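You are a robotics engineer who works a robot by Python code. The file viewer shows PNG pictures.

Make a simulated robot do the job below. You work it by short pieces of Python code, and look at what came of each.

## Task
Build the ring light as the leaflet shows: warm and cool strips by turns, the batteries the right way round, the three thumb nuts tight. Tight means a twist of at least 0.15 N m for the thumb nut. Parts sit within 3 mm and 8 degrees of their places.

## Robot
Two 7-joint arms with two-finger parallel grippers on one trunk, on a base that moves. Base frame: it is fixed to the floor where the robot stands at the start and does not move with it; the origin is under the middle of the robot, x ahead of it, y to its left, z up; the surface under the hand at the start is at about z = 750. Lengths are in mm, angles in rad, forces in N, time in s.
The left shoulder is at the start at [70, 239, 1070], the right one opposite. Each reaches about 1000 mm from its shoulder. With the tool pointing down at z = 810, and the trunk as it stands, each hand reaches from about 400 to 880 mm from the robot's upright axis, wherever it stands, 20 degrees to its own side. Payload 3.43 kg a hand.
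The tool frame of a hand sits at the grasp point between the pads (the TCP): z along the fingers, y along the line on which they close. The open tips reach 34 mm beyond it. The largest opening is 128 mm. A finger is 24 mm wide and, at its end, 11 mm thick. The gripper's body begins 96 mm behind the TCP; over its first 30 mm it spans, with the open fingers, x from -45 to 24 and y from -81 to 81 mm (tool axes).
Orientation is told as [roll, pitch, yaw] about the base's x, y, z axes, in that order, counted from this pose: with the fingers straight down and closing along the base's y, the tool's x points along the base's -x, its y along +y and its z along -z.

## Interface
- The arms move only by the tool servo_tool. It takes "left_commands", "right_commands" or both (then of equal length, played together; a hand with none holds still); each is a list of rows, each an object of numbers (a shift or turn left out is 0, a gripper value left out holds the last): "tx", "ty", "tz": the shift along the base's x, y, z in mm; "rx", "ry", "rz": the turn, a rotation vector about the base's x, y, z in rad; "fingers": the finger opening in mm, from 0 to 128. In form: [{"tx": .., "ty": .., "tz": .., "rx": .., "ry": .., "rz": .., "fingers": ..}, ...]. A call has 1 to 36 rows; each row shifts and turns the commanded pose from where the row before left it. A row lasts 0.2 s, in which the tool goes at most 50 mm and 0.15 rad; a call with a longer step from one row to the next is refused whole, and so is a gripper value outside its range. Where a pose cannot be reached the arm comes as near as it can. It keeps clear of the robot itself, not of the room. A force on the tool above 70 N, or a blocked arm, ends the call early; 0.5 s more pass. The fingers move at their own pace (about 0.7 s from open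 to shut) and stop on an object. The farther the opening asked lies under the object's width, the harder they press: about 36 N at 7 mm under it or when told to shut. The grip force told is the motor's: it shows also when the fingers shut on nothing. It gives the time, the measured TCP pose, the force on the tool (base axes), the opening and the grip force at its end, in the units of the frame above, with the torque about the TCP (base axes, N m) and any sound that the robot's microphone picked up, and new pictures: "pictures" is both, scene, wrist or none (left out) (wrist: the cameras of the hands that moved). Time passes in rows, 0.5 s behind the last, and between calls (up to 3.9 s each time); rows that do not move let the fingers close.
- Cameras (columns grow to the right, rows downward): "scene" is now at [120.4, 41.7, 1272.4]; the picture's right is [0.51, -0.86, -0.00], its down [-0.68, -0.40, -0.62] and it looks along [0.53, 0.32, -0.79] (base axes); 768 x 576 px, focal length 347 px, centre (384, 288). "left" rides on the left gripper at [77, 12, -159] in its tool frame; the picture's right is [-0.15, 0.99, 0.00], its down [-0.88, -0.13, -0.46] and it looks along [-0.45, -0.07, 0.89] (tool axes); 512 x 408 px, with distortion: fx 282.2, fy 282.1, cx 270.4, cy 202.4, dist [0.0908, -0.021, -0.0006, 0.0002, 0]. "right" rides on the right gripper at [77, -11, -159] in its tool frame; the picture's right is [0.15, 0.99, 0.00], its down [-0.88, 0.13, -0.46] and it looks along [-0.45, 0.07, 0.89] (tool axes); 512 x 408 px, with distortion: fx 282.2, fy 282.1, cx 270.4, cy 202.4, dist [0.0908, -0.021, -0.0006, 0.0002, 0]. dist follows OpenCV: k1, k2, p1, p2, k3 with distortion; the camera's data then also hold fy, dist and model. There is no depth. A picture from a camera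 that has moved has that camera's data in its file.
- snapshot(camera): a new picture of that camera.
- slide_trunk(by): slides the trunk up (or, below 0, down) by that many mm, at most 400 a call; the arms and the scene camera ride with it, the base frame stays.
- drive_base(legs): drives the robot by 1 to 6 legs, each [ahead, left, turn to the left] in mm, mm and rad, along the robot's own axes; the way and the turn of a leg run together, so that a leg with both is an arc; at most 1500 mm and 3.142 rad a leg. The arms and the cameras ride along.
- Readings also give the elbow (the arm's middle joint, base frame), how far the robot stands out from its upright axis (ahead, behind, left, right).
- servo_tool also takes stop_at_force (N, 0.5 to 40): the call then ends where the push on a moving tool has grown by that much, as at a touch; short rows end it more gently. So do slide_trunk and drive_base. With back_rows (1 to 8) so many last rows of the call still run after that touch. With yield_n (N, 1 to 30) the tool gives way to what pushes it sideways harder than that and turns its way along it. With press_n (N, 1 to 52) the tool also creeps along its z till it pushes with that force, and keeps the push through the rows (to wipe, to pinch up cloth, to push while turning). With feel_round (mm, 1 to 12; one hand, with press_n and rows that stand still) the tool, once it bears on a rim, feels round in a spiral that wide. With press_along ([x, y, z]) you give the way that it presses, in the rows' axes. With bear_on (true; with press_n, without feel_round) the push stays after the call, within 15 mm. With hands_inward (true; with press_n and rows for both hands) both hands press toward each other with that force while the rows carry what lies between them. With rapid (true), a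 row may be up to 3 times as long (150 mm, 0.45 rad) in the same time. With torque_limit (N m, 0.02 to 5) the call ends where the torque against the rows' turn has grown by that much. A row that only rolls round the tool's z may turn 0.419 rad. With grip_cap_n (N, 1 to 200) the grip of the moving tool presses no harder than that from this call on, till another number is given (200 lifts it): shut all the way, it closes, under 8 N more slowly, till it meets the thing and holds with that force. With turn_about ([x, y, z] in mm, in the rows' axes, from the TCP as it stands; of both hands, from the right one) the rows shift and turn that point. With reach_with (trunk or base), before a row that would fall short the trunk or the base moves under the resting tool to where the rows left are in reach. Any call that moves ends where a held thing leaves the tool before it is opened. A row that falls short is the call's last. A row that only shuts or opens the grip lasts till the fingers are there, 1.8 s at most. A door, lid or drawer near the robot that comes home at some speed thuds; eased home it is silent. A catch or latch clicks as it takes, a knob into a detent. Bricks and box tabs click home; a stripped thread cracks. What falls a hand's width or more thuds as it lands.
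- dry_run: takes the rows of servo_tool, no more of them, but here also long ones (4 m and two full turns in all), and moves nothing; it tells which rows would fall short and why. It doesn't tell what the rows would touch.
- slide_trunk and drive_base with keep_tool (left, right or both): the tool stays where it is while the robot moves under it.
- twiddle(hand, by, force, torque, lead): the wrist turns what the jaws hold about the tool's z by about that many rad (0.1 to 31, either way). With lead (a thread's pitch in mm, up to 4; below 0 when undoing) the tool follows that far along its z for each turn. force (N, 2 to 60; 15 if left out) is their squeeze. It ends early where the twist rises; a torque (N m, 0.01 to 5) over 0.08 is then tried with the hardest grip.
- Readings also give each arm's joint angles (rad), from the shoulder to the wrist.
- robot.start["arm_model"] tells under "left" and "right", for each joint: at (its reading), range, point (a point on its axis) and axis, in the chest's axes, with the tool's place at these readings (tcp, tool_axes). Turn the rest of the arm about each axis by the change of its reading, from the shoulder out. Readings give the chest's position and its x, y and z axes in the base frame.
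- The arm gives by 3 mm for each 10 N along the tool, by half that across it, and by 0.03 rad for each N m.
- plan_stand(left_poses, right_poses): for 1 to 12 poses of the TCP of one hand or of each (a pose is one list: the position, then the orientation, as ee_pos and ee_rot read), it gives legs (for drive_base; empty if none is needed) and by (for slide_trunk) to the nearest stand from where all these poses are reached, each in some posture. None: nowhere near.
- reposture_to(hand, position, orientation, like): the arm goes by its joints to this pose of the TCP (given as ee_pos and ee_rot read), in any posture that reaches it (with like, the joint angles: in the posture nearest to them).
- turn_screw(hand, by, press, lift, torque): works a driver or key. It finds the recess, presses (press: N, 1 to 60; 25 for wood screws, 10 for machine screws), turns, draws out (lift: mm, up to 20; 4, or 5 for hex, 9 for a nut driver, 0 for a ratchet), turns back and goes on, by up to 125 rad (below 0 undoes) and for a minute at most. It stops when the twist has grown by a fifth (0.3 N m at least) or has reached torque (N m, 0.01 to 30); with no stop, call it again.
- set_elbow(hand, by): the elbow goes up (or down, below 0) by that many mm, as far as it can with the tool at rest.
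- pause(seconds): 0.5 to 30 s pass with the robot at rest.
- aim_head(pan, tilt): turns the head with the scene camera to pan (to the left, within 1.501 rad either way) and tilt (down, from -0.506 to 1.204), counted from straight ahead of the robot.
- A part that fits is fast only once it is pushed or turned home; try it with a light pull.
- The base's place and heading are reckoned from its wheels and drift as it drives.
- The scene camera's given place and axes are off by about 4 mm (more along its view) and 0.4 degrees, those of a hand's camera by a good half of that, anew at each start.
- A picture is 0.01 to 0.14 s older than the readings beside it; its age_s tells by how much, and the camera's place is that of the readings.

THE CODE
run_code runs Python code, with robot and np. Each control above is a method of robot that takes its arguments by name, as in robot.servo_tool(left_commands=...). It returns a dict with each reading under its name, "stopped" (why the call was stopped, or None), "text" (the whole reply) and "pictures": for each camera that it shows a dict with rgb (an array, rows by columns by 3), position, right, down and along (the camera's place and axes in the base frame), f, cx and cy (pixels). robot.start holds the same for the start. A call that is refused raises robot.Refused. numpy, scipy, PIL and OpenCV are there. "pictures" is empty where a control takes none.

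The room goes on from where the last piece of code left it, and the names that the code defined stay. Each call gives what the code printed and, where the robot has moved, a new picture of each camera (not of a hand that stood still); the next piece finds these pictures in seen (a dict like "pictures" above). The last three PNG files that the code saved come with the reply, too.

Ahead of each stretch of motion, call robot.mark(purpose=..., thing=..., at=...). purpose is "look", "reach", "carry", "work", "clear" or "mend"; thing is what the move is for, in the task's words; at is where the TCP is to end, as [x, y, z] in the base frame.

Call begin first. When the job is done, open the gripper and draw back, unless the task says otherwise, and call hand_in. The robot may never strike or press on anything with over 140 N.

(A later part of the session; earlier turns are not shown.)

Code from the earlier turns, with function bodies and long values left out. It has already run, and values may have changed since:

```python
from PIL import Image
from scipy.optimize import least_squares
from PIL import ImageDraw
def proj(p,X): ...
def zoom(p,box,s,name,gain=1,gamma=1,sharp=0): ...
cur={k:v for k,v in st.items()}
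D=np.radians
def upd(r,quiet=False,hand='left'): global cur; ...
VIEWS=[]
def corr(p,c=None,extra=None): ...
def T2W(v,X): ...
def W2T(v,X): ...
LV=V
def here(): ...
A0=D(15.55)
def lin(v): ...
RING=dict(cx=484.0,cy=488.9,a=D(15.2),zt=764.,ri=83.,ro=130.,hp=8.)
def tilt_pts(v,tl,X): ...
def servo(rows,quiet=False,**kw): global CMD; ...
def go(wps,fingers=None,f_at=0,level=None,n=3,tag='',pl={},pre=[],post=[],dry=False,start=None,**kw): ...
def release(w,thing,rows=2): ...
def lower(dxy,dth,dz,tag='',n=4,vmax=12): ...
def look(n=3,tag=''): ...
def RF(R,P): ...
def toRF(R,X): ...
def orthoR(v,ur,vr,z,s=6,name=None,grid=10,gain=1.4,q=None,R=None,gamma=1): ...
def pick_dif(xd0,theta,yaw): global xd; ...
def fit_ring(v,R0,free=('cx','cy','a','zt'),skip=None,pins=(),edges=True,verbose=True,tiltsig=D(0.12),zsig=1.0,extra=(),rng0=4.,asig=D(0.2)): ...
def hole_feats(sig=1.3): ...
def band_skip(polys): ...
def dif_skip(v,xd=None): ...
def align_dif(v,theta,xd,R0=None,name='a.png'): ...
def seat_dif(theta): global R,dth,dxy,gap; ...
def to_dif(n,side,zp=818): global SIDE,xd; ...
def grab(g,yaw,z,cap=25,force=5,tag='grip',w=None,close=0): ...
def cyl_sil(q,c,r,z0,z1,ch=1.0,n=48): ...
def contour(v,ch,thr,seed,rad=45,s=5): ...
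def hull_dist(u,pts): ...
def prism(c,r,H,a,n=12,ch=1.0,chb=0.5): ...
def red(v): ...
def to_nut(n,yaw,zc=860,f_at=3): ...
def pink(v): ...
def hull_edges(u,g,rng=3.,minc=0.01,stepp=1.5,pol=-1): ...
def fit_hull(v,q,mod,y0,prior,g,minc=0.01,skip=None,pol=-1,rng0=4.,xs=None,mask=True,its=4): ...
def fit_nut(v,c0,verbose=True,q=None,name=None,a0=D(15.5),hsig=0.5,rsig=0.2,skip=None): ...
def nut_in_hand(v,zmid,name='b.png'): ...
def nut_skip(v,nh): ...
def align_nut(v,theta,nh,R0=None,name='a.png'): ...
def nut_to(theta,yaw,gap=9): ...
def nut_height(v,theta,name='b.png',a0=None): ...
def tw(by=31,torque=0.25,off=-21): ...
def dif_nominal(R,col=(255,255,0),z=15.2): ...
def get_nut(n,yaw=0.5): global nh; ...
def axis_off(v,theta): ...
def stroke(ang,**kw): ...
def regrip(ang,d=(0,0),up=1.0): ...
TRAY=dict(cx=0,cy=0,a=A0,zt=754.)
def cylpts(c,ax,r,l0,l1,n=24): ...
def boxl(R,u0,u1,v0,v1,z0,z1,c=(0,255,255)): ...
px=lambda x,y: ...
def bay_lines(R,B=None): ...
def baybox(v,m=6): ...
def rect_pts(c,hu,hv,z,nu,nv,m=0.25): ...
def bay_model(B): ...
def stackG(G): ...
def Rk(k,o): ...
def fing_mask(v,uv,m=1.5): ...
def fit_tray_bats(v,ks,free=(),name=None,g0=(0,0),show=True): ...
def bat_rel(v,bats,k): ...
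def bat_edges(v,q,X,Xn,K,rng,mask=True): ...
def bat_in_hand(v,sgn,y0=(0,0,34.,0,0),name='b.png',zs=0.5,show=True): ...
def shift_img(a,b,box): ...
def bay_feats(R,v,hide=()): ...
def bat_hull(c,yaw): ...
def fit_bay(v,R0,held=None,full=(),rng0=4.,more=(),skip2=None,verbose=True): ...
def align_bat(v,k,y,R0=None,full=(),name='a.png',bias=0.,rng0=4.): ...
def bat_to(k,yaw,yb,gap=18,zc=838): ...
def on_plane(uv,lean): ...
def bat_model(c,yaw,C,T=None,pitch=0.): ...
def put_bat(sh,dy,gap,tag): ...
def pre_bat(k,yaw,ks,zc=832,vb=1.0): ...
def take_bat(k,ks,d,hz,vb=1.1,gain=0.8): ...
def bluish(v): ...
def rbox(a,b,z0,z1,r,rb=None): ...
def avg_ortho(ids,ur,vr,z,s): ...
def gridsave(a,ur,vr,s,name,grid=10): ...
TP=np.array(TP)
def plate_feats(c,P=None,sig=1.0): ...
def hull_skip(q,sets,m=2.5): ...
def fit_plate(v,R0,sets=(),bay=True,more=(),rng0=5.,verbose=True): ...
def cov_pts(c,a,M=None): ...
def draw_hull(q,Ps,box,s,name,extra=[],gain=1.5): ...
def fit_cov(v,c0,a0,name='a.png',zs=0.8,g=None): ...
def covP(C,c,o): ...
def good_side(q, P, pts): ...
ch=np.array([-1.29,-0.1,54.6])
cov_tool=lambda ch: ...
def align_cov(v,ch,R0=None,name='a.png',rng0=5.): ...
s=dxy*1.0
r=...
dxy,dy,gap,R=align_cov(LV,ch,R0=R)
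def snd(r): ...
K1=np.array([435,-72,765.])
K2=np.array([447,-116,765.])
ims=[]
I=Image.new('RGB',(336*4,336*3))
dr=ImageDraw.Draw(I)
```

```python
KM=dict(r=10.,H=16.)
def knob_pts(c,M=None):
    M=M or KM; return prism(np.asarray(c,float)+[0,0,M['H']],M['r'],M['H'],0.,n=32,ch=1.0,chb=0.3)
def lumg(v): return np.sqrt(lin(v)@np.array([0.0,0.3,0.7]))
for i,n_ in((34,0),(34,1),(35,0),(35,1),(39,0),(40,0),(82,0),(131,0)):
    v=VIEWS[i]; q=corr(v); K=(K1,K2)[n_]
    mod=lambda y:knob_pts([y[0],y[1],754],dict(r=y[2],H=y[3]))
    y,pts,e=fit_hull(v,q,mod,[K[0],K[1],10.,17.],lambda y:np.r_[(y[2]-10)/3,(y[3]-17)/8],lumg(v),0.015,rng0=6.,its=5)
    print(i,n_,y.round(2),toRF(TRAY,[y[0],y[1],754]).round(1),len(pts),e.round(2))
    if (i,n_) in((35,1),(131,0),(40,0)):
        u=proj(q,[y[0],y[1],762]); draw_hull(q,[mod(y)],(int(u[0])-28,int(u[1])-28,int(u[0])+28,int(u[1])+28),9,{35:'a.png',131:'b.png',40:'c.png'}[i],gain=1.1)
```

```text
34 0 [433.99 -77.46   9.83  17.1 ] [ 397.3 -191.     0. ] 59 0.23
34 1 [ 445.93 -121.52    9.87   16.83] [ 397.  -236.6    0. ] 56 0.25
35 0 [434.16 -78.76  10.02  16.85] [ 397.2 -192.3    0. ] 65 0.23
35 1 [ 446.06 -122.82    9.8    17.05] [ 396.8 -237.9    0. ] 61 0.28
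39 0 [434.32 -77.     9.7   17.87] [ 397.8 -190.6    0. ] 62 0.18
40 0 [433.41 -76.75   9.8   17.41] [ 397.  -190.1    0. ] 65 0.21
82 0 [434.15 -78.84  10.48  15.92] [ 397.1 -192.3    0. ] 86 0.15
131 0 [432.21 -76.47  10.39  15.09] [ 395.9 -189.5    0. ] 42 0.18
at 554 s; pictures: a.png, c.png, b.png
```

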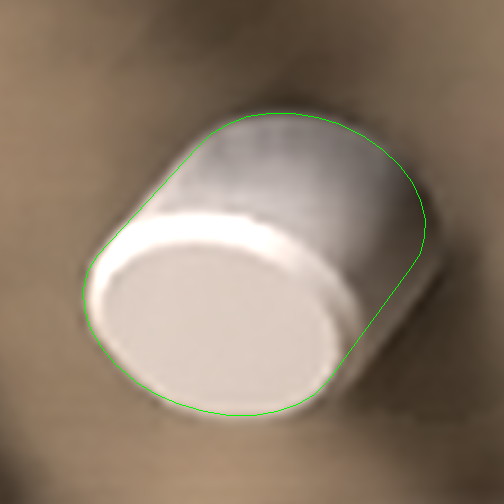

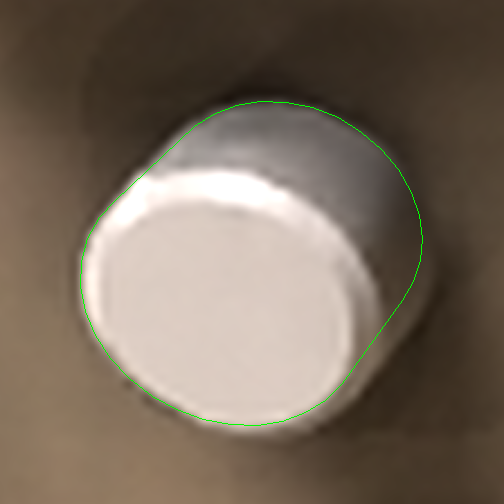

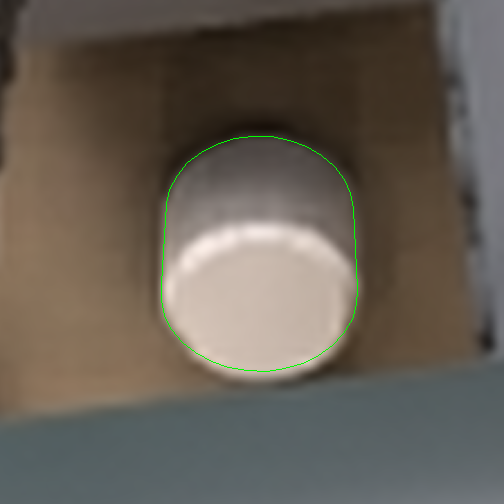

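```python
KM.update(r=10.7,H=16.5); KN={1:RF(TRAY,[397,-190.5,0])[:2],2:RF(TRAY,[397,-236.5,0])[:2]}
release(33,'battery cover'); look(3,'relCov'); RC=LV
def fit_knob(v,g,name='a.png',free=False):
    q=corr(v); mod=lambda y:knob_pts([y[0],y[1],754],dict(r=y[2],H=y[3])); sg=(1.,2.) if free else (.1,.3)
    y,pts,e=fit_hull(v,q,mod,[g[0],g[1],KM['r'],KM['H']],lambda y:np.r_[(y[2]-KM['r'])/sg[0],(y[3]-KM['H'])/sg[1]],lumg(v),0.012,rng0=6.,its=5)
    print('knob',y.round(2),len(pts),e.round(2),'in tool',W2T(v,[y[0],y[1],754]).round(2))
    if name: draw_hull(q,[mod(y)],(220,125,310,210),9,name,gain=1.1)
    return y
def pre_knob(n,zc=848,w=None):
    h=here(); g=KN[n]; robot.mark(purpose='reach',thing='knob',at=[g[0],g[1],793])
    go([[h[0],h[1],zc,h[3]],[*g,zc,A0],[*g,815,A0]],fingers=w,f_at=3,pl=dict(acc=2.5),post=[dict(tz=0)],n=5,tag='preK%d'%n)
    return fit_knob(LV,g,free=True)
yk=pre_knob(1)
```

```text
t 559.5 stop None | pos [432.  -75.  813.2] rot [-0.17 -0.06 15.47] F [-0.4, -0.6, 0.8] M [0.01, 0.0, -0.02] w 32.9 g 0.0 q [ 1.11  0.13 -1.54  1.9   1.12 -1.68  2.  ]
    left joints allow a turn about the tool's z of: [5.236, -1.222]
  err [-1.54  2.1  -1.8 ] -0.08 rows 16 tilt [-0.15 -0.1 ]
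knob [437.18 -75.34  10.31   5.26] 51 0.29 in tool [-4.84 -1.53 59.21]
at 559 s; pictures: scene, left, a.png
```

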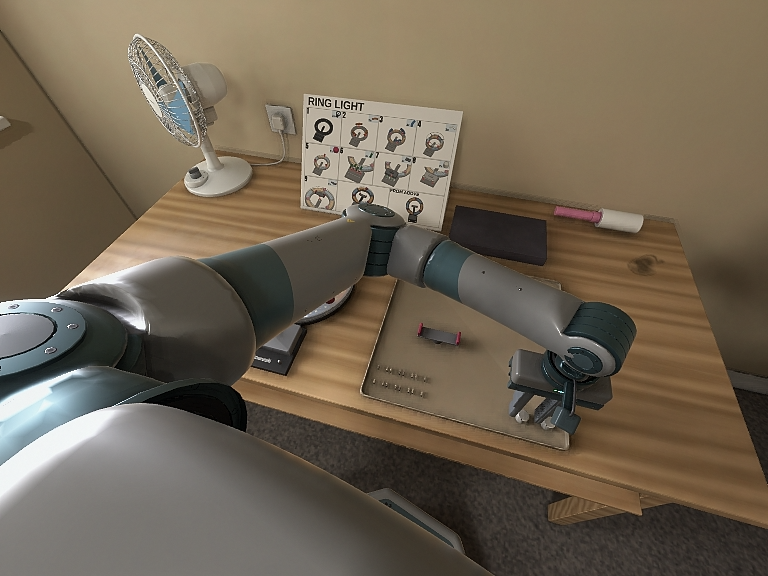

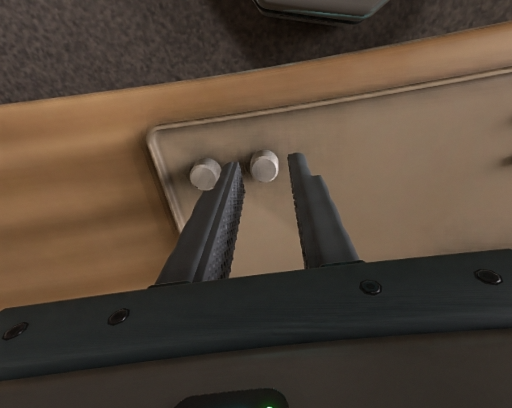

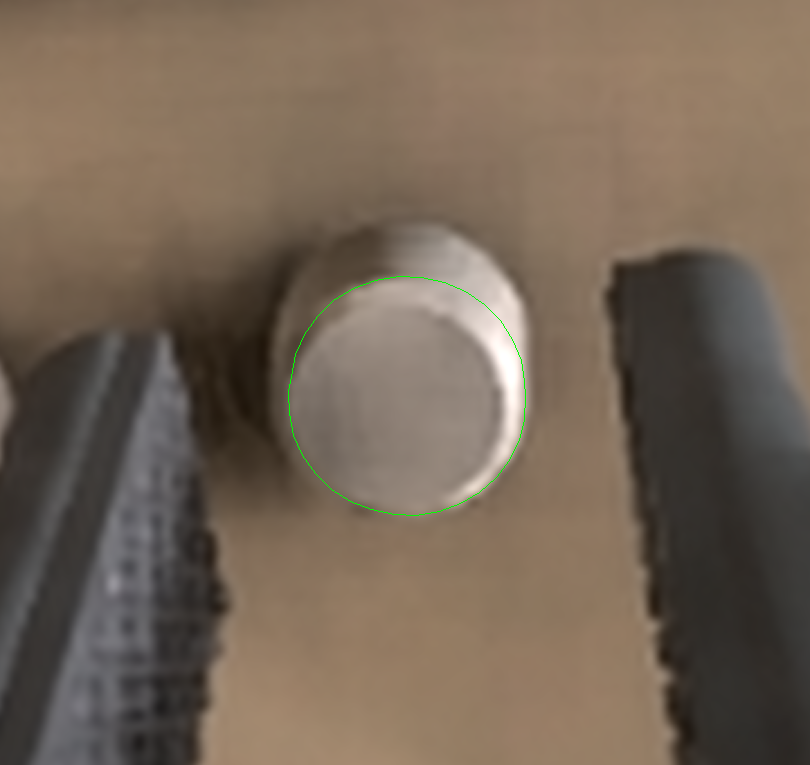

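```python
def px_of(pts,box,s): return np.array(pts,float)/s+np.array(box[:2])-.5
def knob_from_pts(v,pts,g,free=True,name='a.png'):
    q=corr(v); mod=lambda y:knob_pts([y[0],y[1],754],dict(r=y[2],H=y[3])); sg=(1.,3.) if free else (.05,.1)
    s=least_squares(lambda y:np.r_[hull_dist(proj(q,mod(y)),pts)/0.3,(y[2]-KM['r'])/sg[0],(y[3]-KM['H'])/sg[1]],[g[0],g[1],KM['r'],KM['H']]); y=s.x
    print('knob',y.round(2),s.fun.round(1),'in tool',W2T(v,[y[0],y[1],754]).round(2))
    if name: draw_hull(q,[mod(y)],(220,125,310,210),9,name,gain=1.1)
    return y
PK1=LV
yk=knob_from_pts(LV,px_of([(410,220),(470,238),(515,285),(531,360),(524,435),(480,497),(405,516),(330,495),(283,435),(273,360),(295,280),(345,235)],(220,125),9),KN[1])
```

```text
knob [432.74 -76.1   10.82  14.98] [ 0.  -0.  -0.1  0.  -0.6  1.2 -0.2 -0.  -1.1  0.8  0.5 -0.4  0.1 -0.5] in tool [-0.36 -1.08 59.2 ]
at 559 s; pictures: a.png
```

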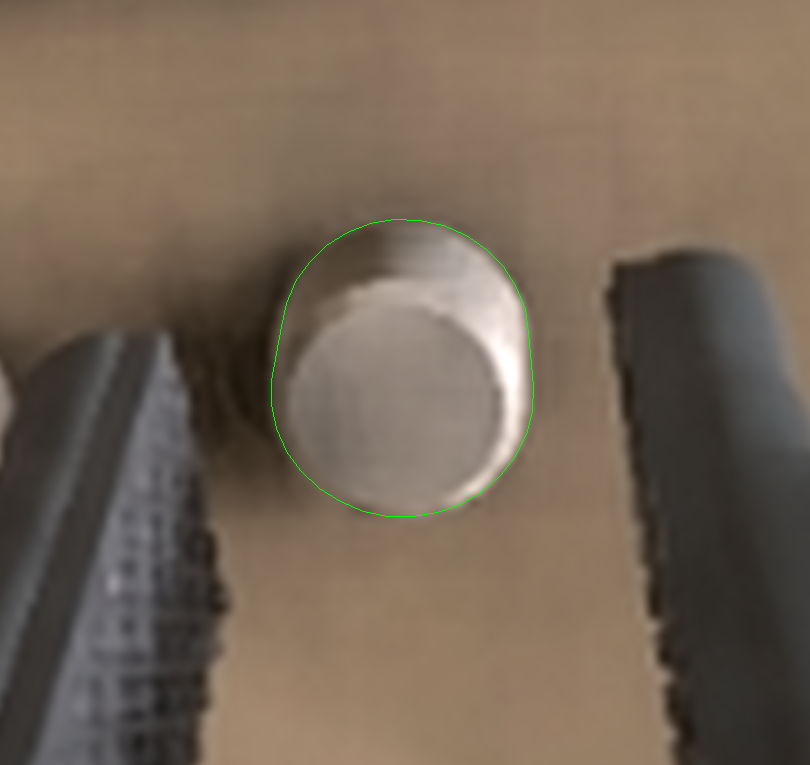

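```python
h=here(); g=h[:2]+(yk[:2]-h[:2])*0.85
ok=grab(g,h[3],792.5,cap=30,tag='gripK1'); look(8,'gripK1'); GK1=LV
zoom(LV,(220,125,310,210),9,'a.png',1.4)
```

```text
t 561.1 stop None | pos [432.7 -76.1 794.6] rot [-0.17 -0.06 15.47] F [-0.4, 0.4, -0.8] M [-0.01, -0.01, 0.02] w 32.9 g 0.1 q [ 1.08  0.13 -1.56  1.87  1.08 -1.65  1.99]
    left joints allow a turn about the tool's z of: [5.236, -1.222]
t 561.8 stop None | pos [434.5 -77.7 793.5] rot [-0.17 -0.06 15.47] F [-0.1, 1.0, 0.6] M [-0.04, 0.04, -0.02] w 20.3 g 28.8 q [ 1.08  0.13 -1.56  1.87  1.08 -1.65  1.98]
    left joints allow a turn about the tool's z of: [5.236, -1.222]
at 562 s; pictures: scene, left, a.png
```

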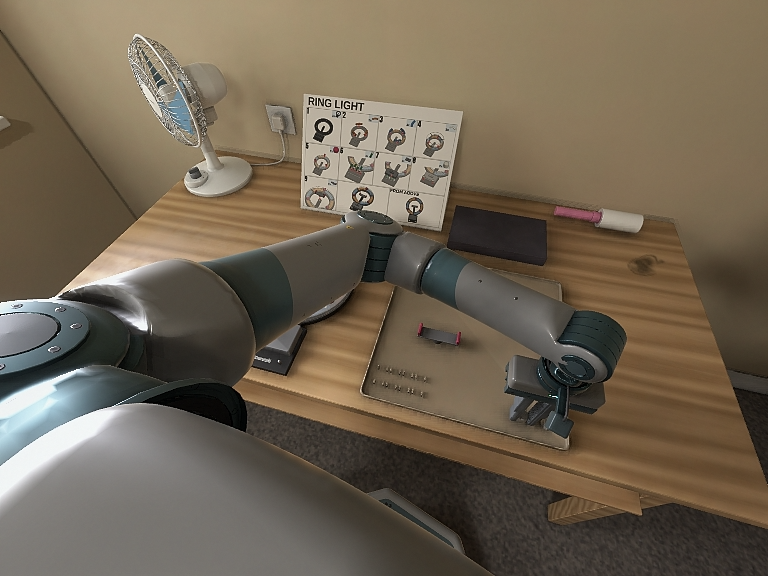

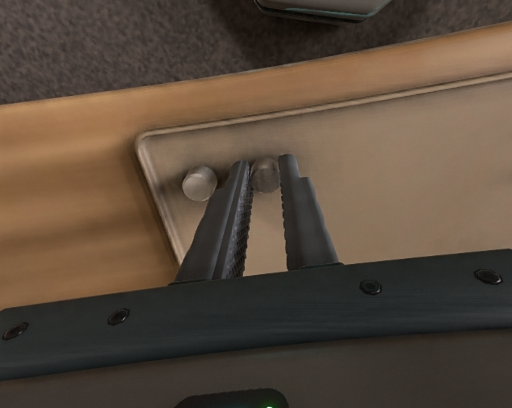

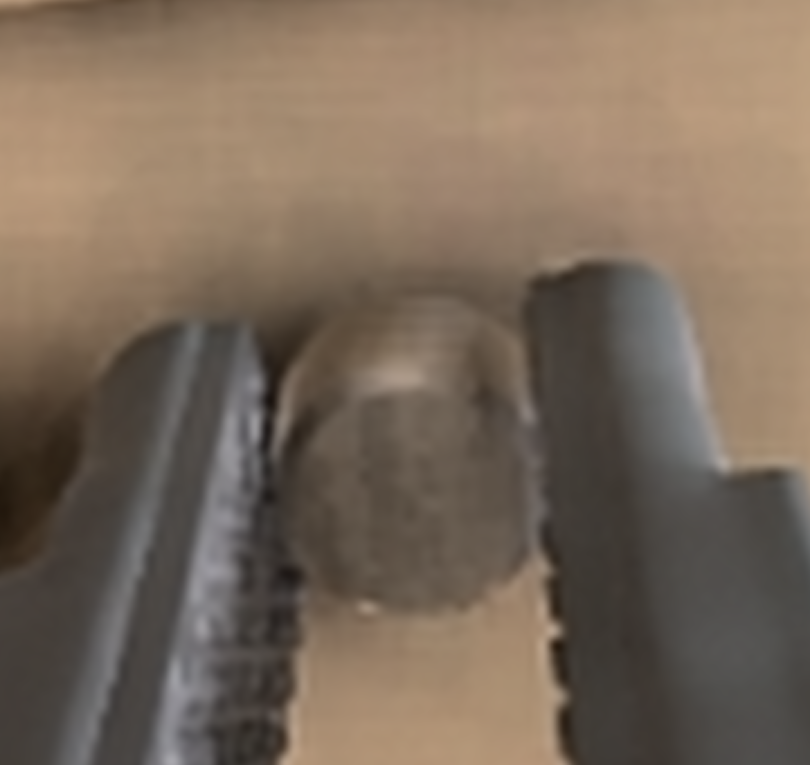

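```python
h=here()
for vv in(-46,46):
    P=RF(RING,[-221,vv,0]); go([[h[0],h[1],845,h[3]],[P[0],P[1],845,A0],[P[0],P[1],800,A0]],pl=dict(acc=2.5),dry=True)
```

```text
15 left hand would fall short: row 9, 10, 11, 12, 13 (row 9: joint 4 at its end (1 is at the shoulder); short by 30.0 mm and 0.0 rad; another posture of the arm reaches the last pose; with reach_with the robot looks for a place from which the rows are in reach)
17 left hand would fall short: row 9, 10, 11, 12, 13, 14, 15 (row 9: joint 4 at its end (1 is at the shoulder); short by 28.0 mm and 0.0 rad; another posture of the arm reaches the last pose; with reach_with the robot looks for a place from which the rows are in reach)
at 562 s; pictures: scene
```

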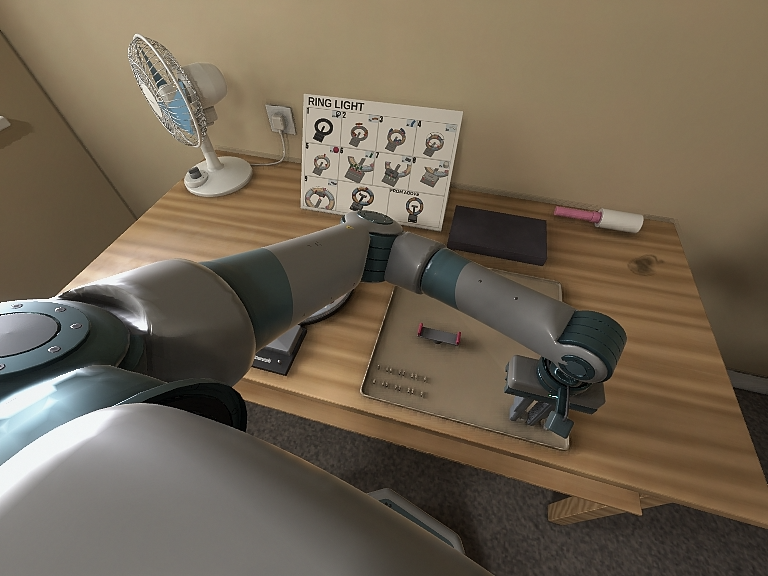

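```python
poses=[]
for vv in(-46,46):
    P=RF(RING,[-221,vv,0])
    for z in(800,850): poses.append([float(P[0]),float(P[1]),z,0,0,float(A0)])
poses+=[[315,290,850,0,0,float(A0)],[446,-122,792,0,0,float(A0)],[434,-78,850,0,0,float(A0)],[505,129,795,0,0,float(A0-np.pi/2)],[485,486,805,0,0,float(A0-np.pi/2)]]
r=robot.plan_stand(left_poses=poses); print(r['text'] if 'text' in r else r)
print(cur.get('trunk travel left (down, up)'),cur.get('chest position'))
am=robot.start['arm_model']['left']; print(am)
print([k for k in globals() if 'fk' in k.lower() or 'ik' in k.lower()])
```

```text
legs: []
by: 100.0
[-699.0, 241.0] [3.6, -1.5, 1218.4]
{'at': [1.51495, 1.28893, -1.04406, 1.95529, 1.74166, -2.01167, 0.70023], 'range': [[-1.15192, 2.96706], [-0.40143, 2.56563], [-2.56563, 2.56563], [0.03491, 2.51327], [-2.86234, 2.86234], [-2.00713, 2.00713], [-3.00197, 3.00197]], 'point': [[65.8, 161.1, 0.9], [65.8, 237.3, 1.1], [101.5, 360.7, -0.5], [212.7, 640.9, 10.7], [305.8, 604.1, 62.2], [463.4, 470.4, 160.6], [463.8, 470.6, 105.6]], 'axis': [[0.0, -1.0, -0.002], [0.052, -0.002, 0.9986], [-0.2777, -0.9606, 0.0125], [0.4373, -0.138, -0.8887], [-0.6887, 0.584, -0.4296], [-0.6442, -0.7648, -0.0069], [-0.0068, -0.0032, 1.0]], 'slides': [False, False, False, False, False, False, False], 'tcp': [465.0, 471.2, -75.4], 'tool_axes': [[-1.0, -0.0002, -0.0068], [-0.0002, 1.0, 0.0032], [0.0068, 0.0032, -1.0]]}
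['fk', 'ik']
at 562 s; pictures: scene
```

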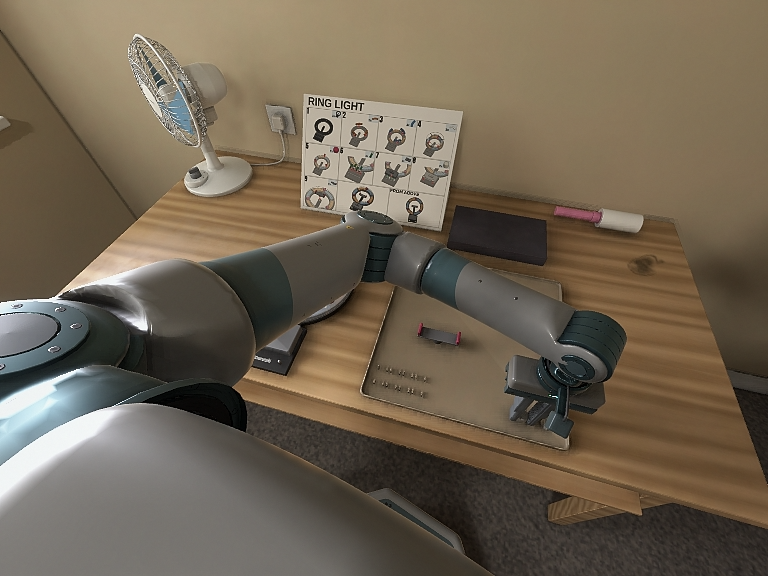

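```python
RING.update(cx=485.5,cy=486.3,a=D(15.75),zt=761.3)
P=RF(RING,[-221,-46,0]); robot.mark(purpose='carry',thing='knob',at=[P[0],P[1],802])
r=robot.slide_trunk(by=120); upd(r); look(3,'trunk')
h=here(); wps=[[h[0]*.6+P[0]*.4,h[1]*.6+P[1]*.4,856,A0],[P[0],P[1],842,A0],[P[0],P[1],823,A0]]
go(wps,pl=dict(acc=2.5),dry=True)
```

```text
t 563.9 stop None | pos [432.9 -77.7 913.7] rot [-0.06  0.06 15.47] F [0.1, 0.7, 0.1] M [0.02, -0.01, 0.01] w 20.3 g 28.7 q [ 1.09  0.13 -1.57  1.87  1.09 -1.64  1.99]
14 every row is in reach
at 564 s; pictures: scene, right, left
```

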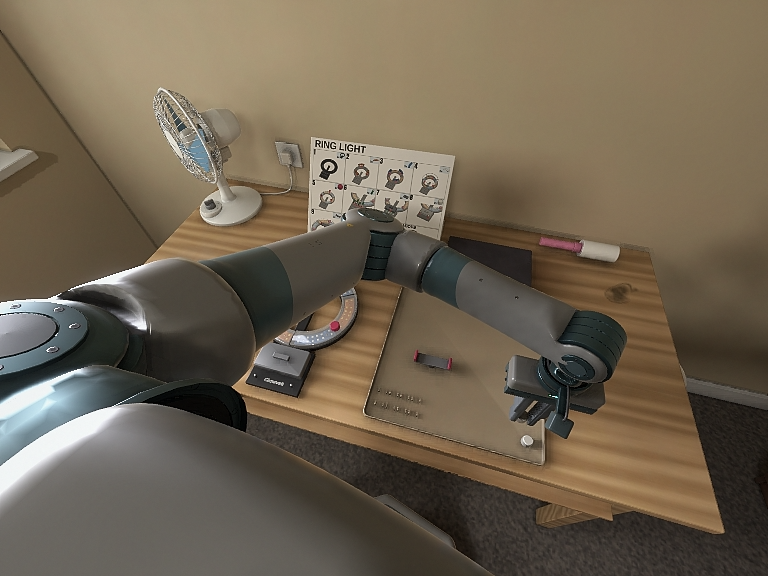

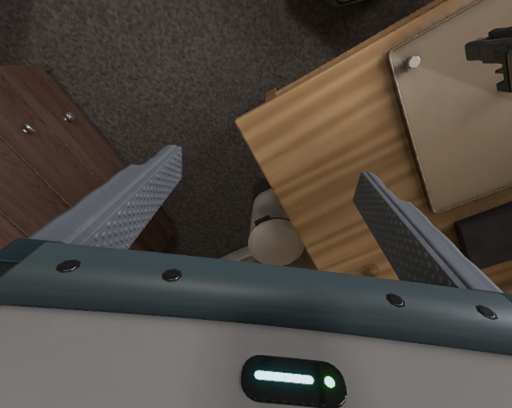

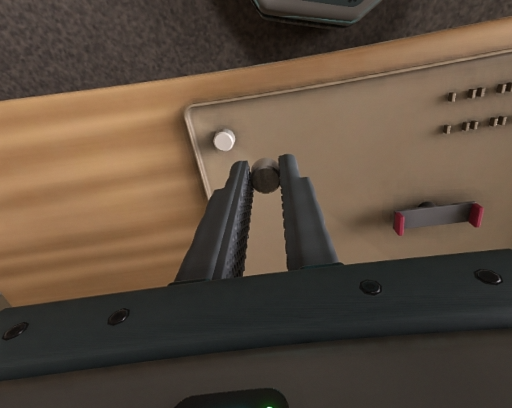

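```python
TRK=LV
go(wps,pl=dict(acc=2.5),post=[dict(tz=0)],n=8,tag='khov1'); HK1=LV
COVP=lambda R:RF(R,rbox(32.9,59.9,0,20.5,4.9)+[-168,0,0])
def knob_tool(kh,M=None):
    M=M or KM; return prism([0,0,M['H']],M['r'],M['H'],0.,n=32,ch=M.get('ch',1.8),chb=0.3)*[1,1,-1]+kh
KM.update(r=10.5,H=17.,ch=1.7)
kh=np.array([0.,0,40.])
R,q,tl=fit_plate(LV,RING,sets=[T2W(LV,knob_tool(kh)),COVP(RING)],bay=False)
draw_hull(q,[T2W(LV,knob_tool(kh)),COVP(R)],(200,90,420,260),6,'a.png',extra=bay_lines(R)[-3:]+[([p],(255,0,0)) for p in RF(R,TP[::2])],gain=1.4)
zoom(LV,(220,125,310,210),9,'b.png',1.6)
```

```text
t 567.8 stop None | pos [286.5 383.8 824. ] rot [-0.17  0.06 15.47] F [-0.7, 0.6, 0.1] M [0.02, -0.02, -0.01] w 20.3 g 29.1 q [ 0.84  1.31 -1.79  2.3   0.73 -1.07  1.5 ]
    left joints allow a turn about the tool's z of: [4.712, -1.571]
  err [1.22 1.76 1.  ] -0.08 rows 15 tilt [-0.18  0.01]
ring {'cx': 486.1, 'cy': 486.14, 'a': 15.88, 'zt': 761.25} tilt [0.04 0.01] sd [0.254 0.601 0.003 0.587] groups 4 edges [(151, 0.1)]
at 568 s; pictures: scene, left, a.png, b.png
```

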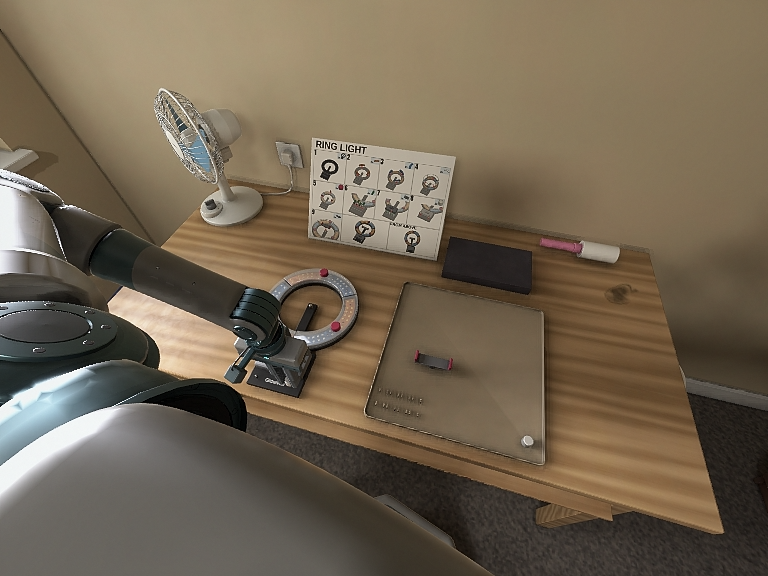

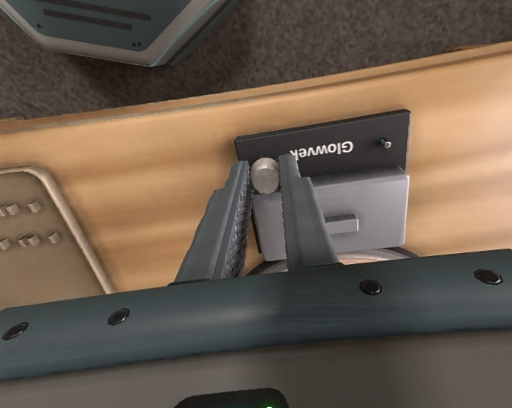

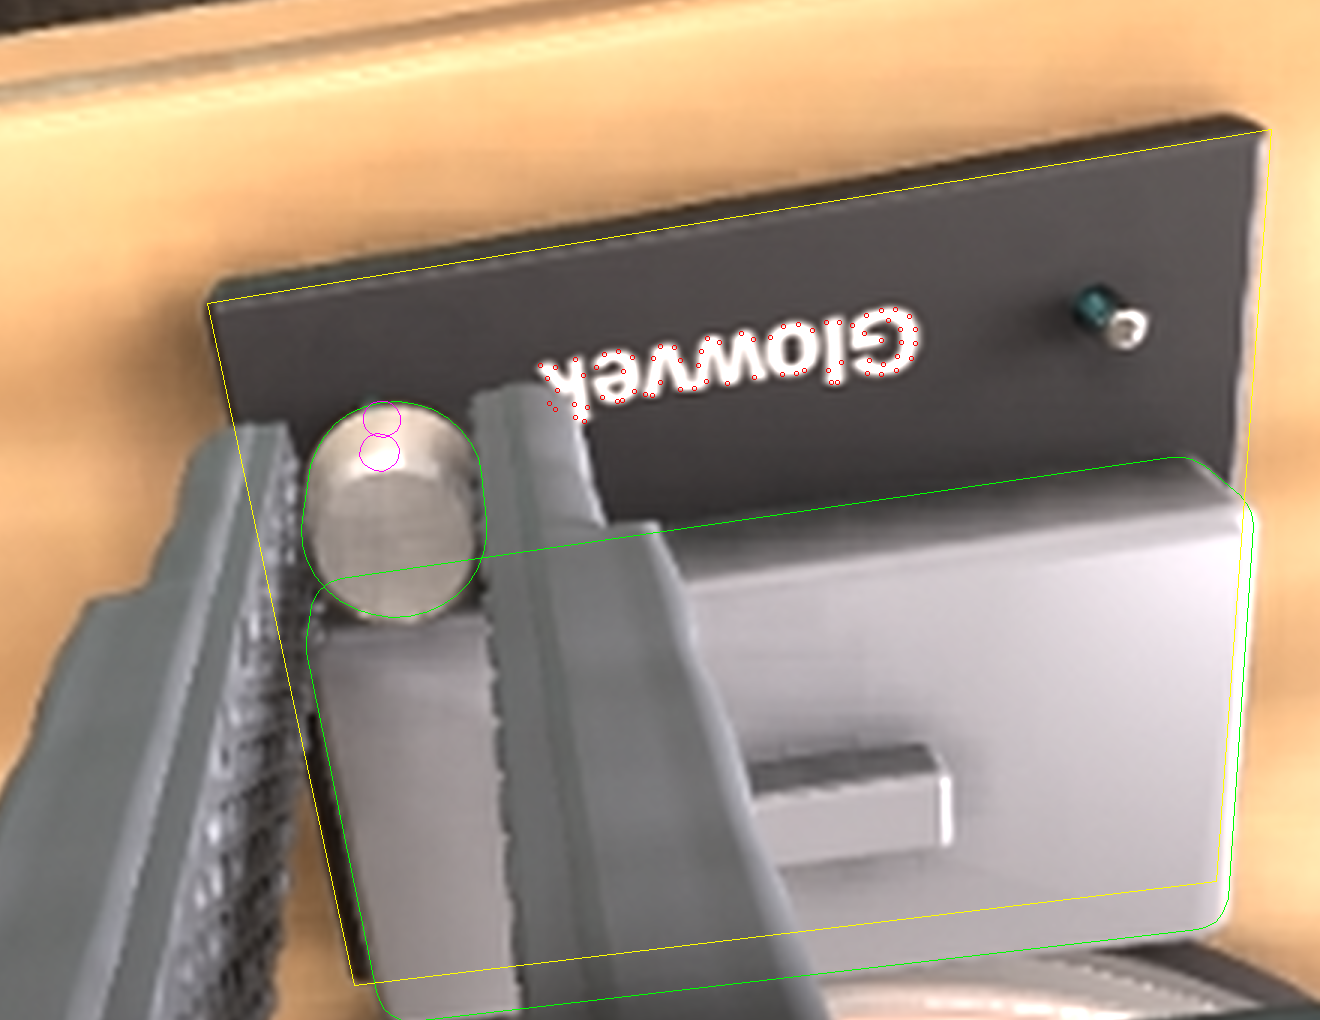

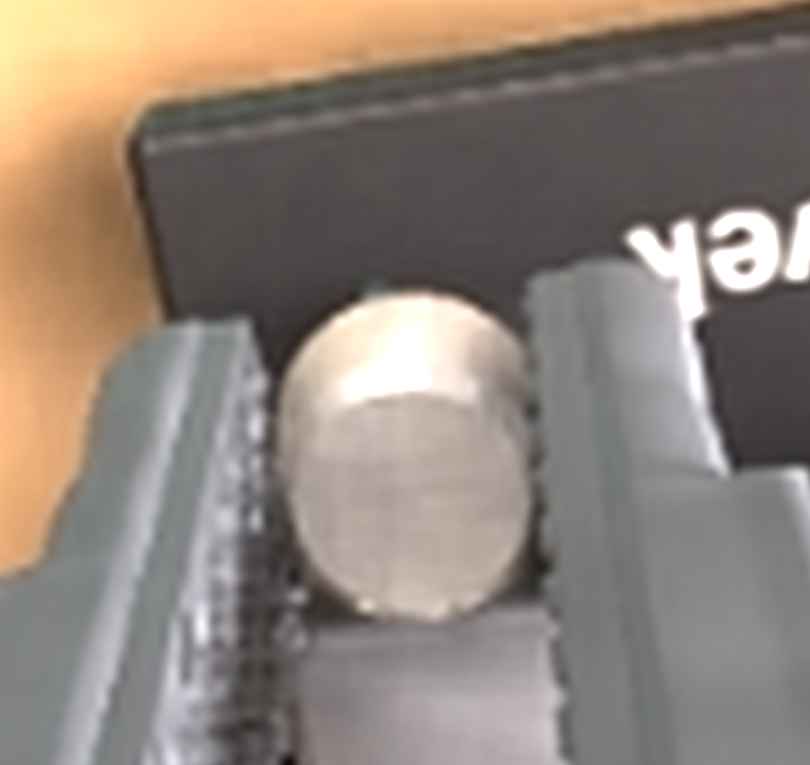

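```python
def knob_in_hand(v,zb,name='b.png',y0=(0,0),free=False):
    q=corr(v); sg=(0.3,1.5) if free else (.03,.1)
    mod=lambda y:T2W(v,knob_tool(np.array([y[0],y[1],zb]),dict(KM,r=y[2],H=y[3])))
    y,pts,e=fit_hull(v,q,mod,[*y0,KM['r'],KM['H']],lambda y:np.r_[y[1]/0.1,(y[2]-KM['r'])/sg[0],(y[3]-KM['H'])/sg[1]],lin(v).mean(2),0.02,rng0=2.5,mask=False,skip=lambda p:fing_mask(v,p,1.5))
    print('knob in hand',y.round(2),len(pts),e.round(2))
    if name: draw_hull(q,[mod(y)],(220,125,310,210),9,name,gain=1.3)
    return y
PINH=10.5
def align_knob(v,kh,vv,R0=None,name='a.png',sets=()):
    R0=R0 or RING
    R,q,tl=fit_plate(v,R0,sets=[T2W(v,knob_tool(kh)),COVP(R0)]+list(sets),bay=False)
    A=tilt_pts(v,tl,T2W(v,kh)); e=toRF(R,A)-[-221,vv,0]; print('knob from its seat u,v,z',e.round(2))
    th=np.linspace(0,2*np.pi,17)
    if name: draw_hull(q,[tilt_pts(v,tl,T2W(v,knob_tool(kh)))],(130,90,420,240),4.5,name,extra=[(RF(R,np.c_[-221+3*np.cos(th),s*46.1+3*np.sin(th),z+0*th]),(255,0,255)) for s in(1,-1) for z in(0,PINH)]+bay_lines(R)[-1:]+[([p],(255,0,0)) for p in RF(R,TP[::2])],gain=1.4)
    return (RF(R,[-221,vv,0])-A)[:2],e[2],R
y=knob_in_hand(LV,40.,free=True); kh=np.array([y[0],0,40.])
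dxy,gap,R=align_knob(LV,kh,-46.1,R0=R,name=None)
lower(dxy*0.85,0,-(gap-PINH-3.5),tag='klow1',n=5)
dxy,gap,R=align_knob(LV,kh,-46.1,R0=R)
```

```text
knob in hand [-0.35 -0.1  10.34 17.12] 41 0.2
ring {'cx': 486.1, 'cy': 486.13, 'a': 15.88, 'zt': 761.25} tilt [0.04 0.01] sd [0.253 0.598 0.003 0.587] groups 4 edges [(151, 0.1)]
knob from its seat u,v,z [ 1.33  2.19 22.75]
t 568.8 stop None | pos [284.1 381.2 814. ] rot [-0.17 -0.06 15.47] F [0.9, -0.6, 0.3] M [0.01, -0.02, -0.02] w 20.3 g 28.8 q [ 0.85  1.3  -1.83  2.29  0.7  -1.06  1.53]
    left joints allow a turn about the tool's z of: [4.712, -1.571]
  err [-1.82 -0.5  -1.25] 0.0 rows 4 tilt [-0.15 -0.1 ]
ring {'cx': 485.88, 'cy': 486.62, 'a': 15.75, 'zt': 760.35} tilt [0.04 0.  ] sd [0.25  0.557 0.002 0.62 ] groups 4 edges [(147, 0.1)]
knob from its seat u,v,z [-1.42 -0.66 13.65]
at 569 s; pictures: scene, left, b.png, a.png
```

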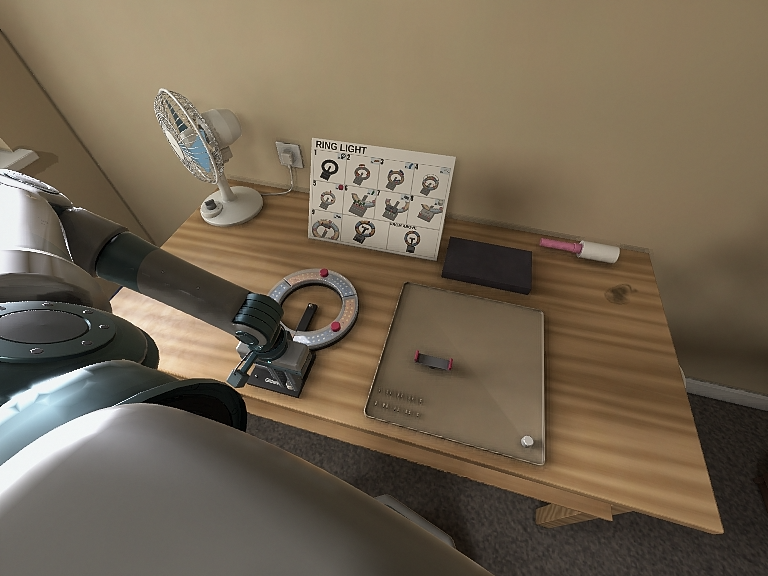

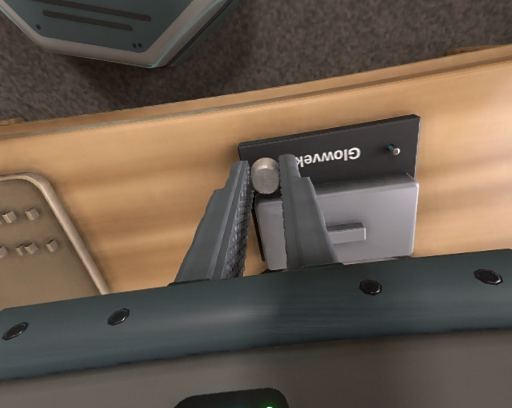

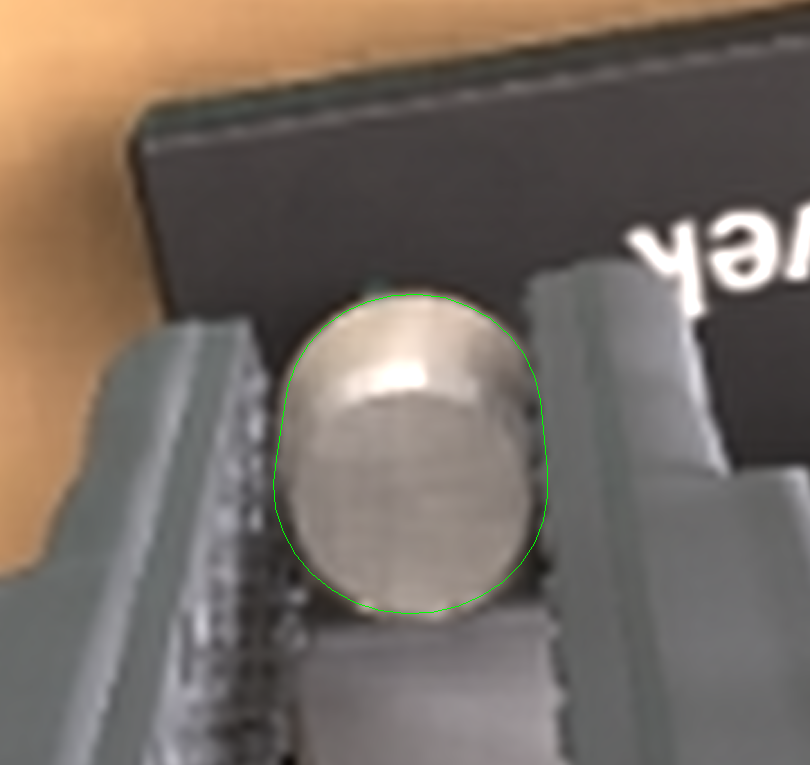

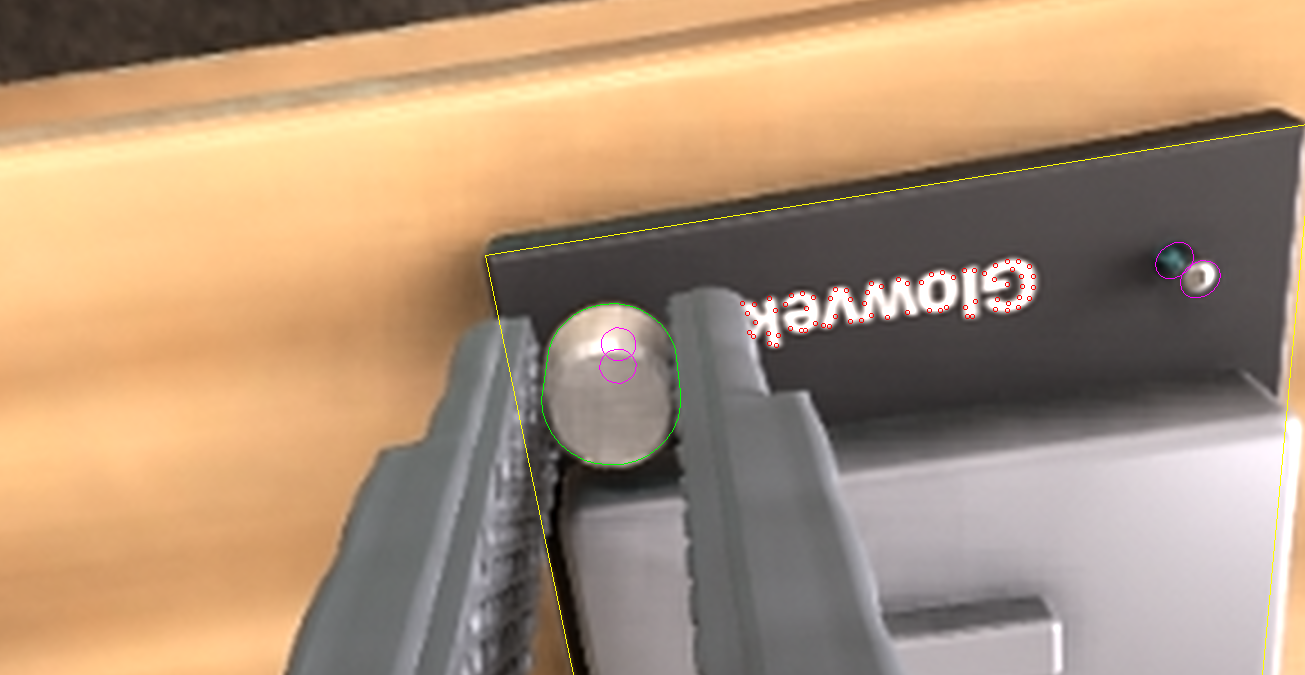

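```python
def put_knob(s,gap,tag,force=5,up=-0.3):
    n=int(np.ceil((gap+2)/2))
    r=servo([dict(tx=s[0]*.7,ty=s[1]*.7,tz=up),dict(tx=s[0]*.3,ty=s[1]*.3,tz=-0.7)]+[dict(tz=-2)]*n,stop_at_force=force); look(5,tag); return r
r=put_knob(dxy*0.8,gap,'kin1')
dxy,gap,R=align_knob(LV,kh,-46.1,R0=R)
```

```text
t 571.5 stop stopped in row 10 (left hand): the force on the tool changed by as much as was asked; the commanded pose now lies on the row's line, as far along as the tool got | pos [284.7 381.2 802.3] rot [-0.17 -0.06 15.47] F [0.7, -0.6, 2.8] M [-0.02, -0.04, 0.0] w 20.3 g 29.0 q [ 0.83  1.28 -1.83  2.26  0.69 -1.03  1.53]
    left joints allow a turn about the tool's z of: [4.712, -1.571] | heard: snap | stopped in row 10 (left hand): the force on the tool changed by as much as was asked; the commanded pose now lies on the row's line, as far along as the tool got
ring {'cx': 485.82, 'cy': 486.09, 'a': 15.79, 'zt': 761.12} tilt [0.04 0.01] sd [0.231 0.558 0.003 0.543] groups 4 edges [(142, 0.1)]
knob from its seat u,v,z [-0.68 -0.21  1.18]
at 572 s; pictures: scene, left, a.png
```

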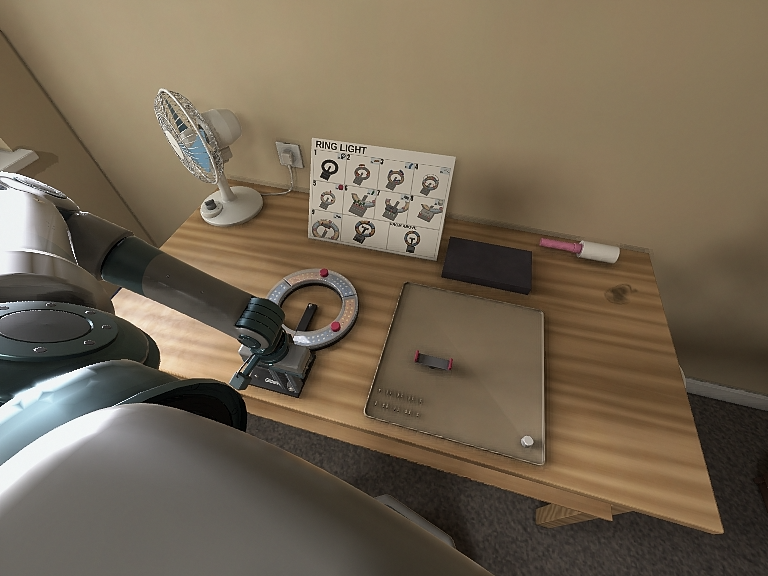

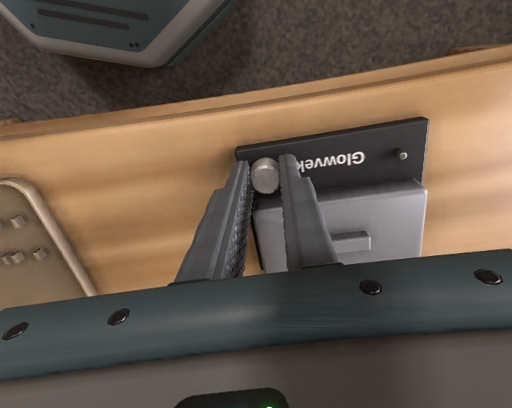

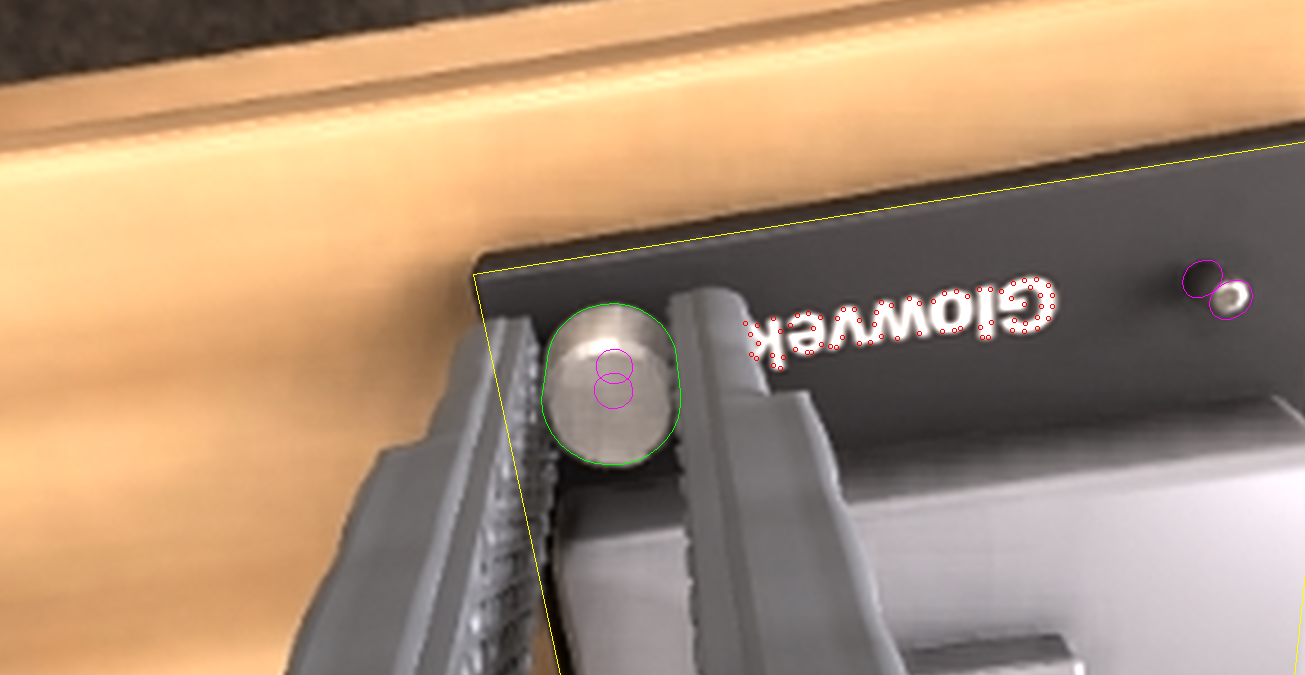

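```python
orthoR(GK1,(355,435),(-290,-170),7.3,8,'b.png',q=corr(GK1),R=TRAY,gain=1.5)
release(31,'knob'); look(3,'relK1')
h=here(); g=KN[2]+np.array([-0.5,0.7]); robot.mark(purpose='reach',thing='knob',at=[g[0],g[1],793])
go([[h[0],h[1],842,h[3]],[*g,842,A0],[*g,815,A0]],pl=dict(acc=2.5),post=[dict(tz=0)],n=5,tag='preK2'); PK2=LV
draw_hull(corr(LV),[T2W(LV,knob_tool(W2T(LV,[*g,754])))],(220,125,310,210),9,'a.png',gain=1.3)
```

```text
t 576.4 stop None | pos [ 446.  -120.5  815. ] rot [-0.17 -0.06 15.47] F [0.0, 0.4, -0.9] M [-0.01, 0.03, -0.04] w 31.5 g 0.1 q [ 0.96  0.03 -1.63  1.58  0.96 -1.5   1.86]
    left joints allow a turn about the tool's z of: [5.061, -1.571]
  err [0.63 0.22 0.  ] -0.08 rows 16 tilt [-0.15 -0.1 ]
at 576 s; pictures: scene, left, b.png, a.png
```

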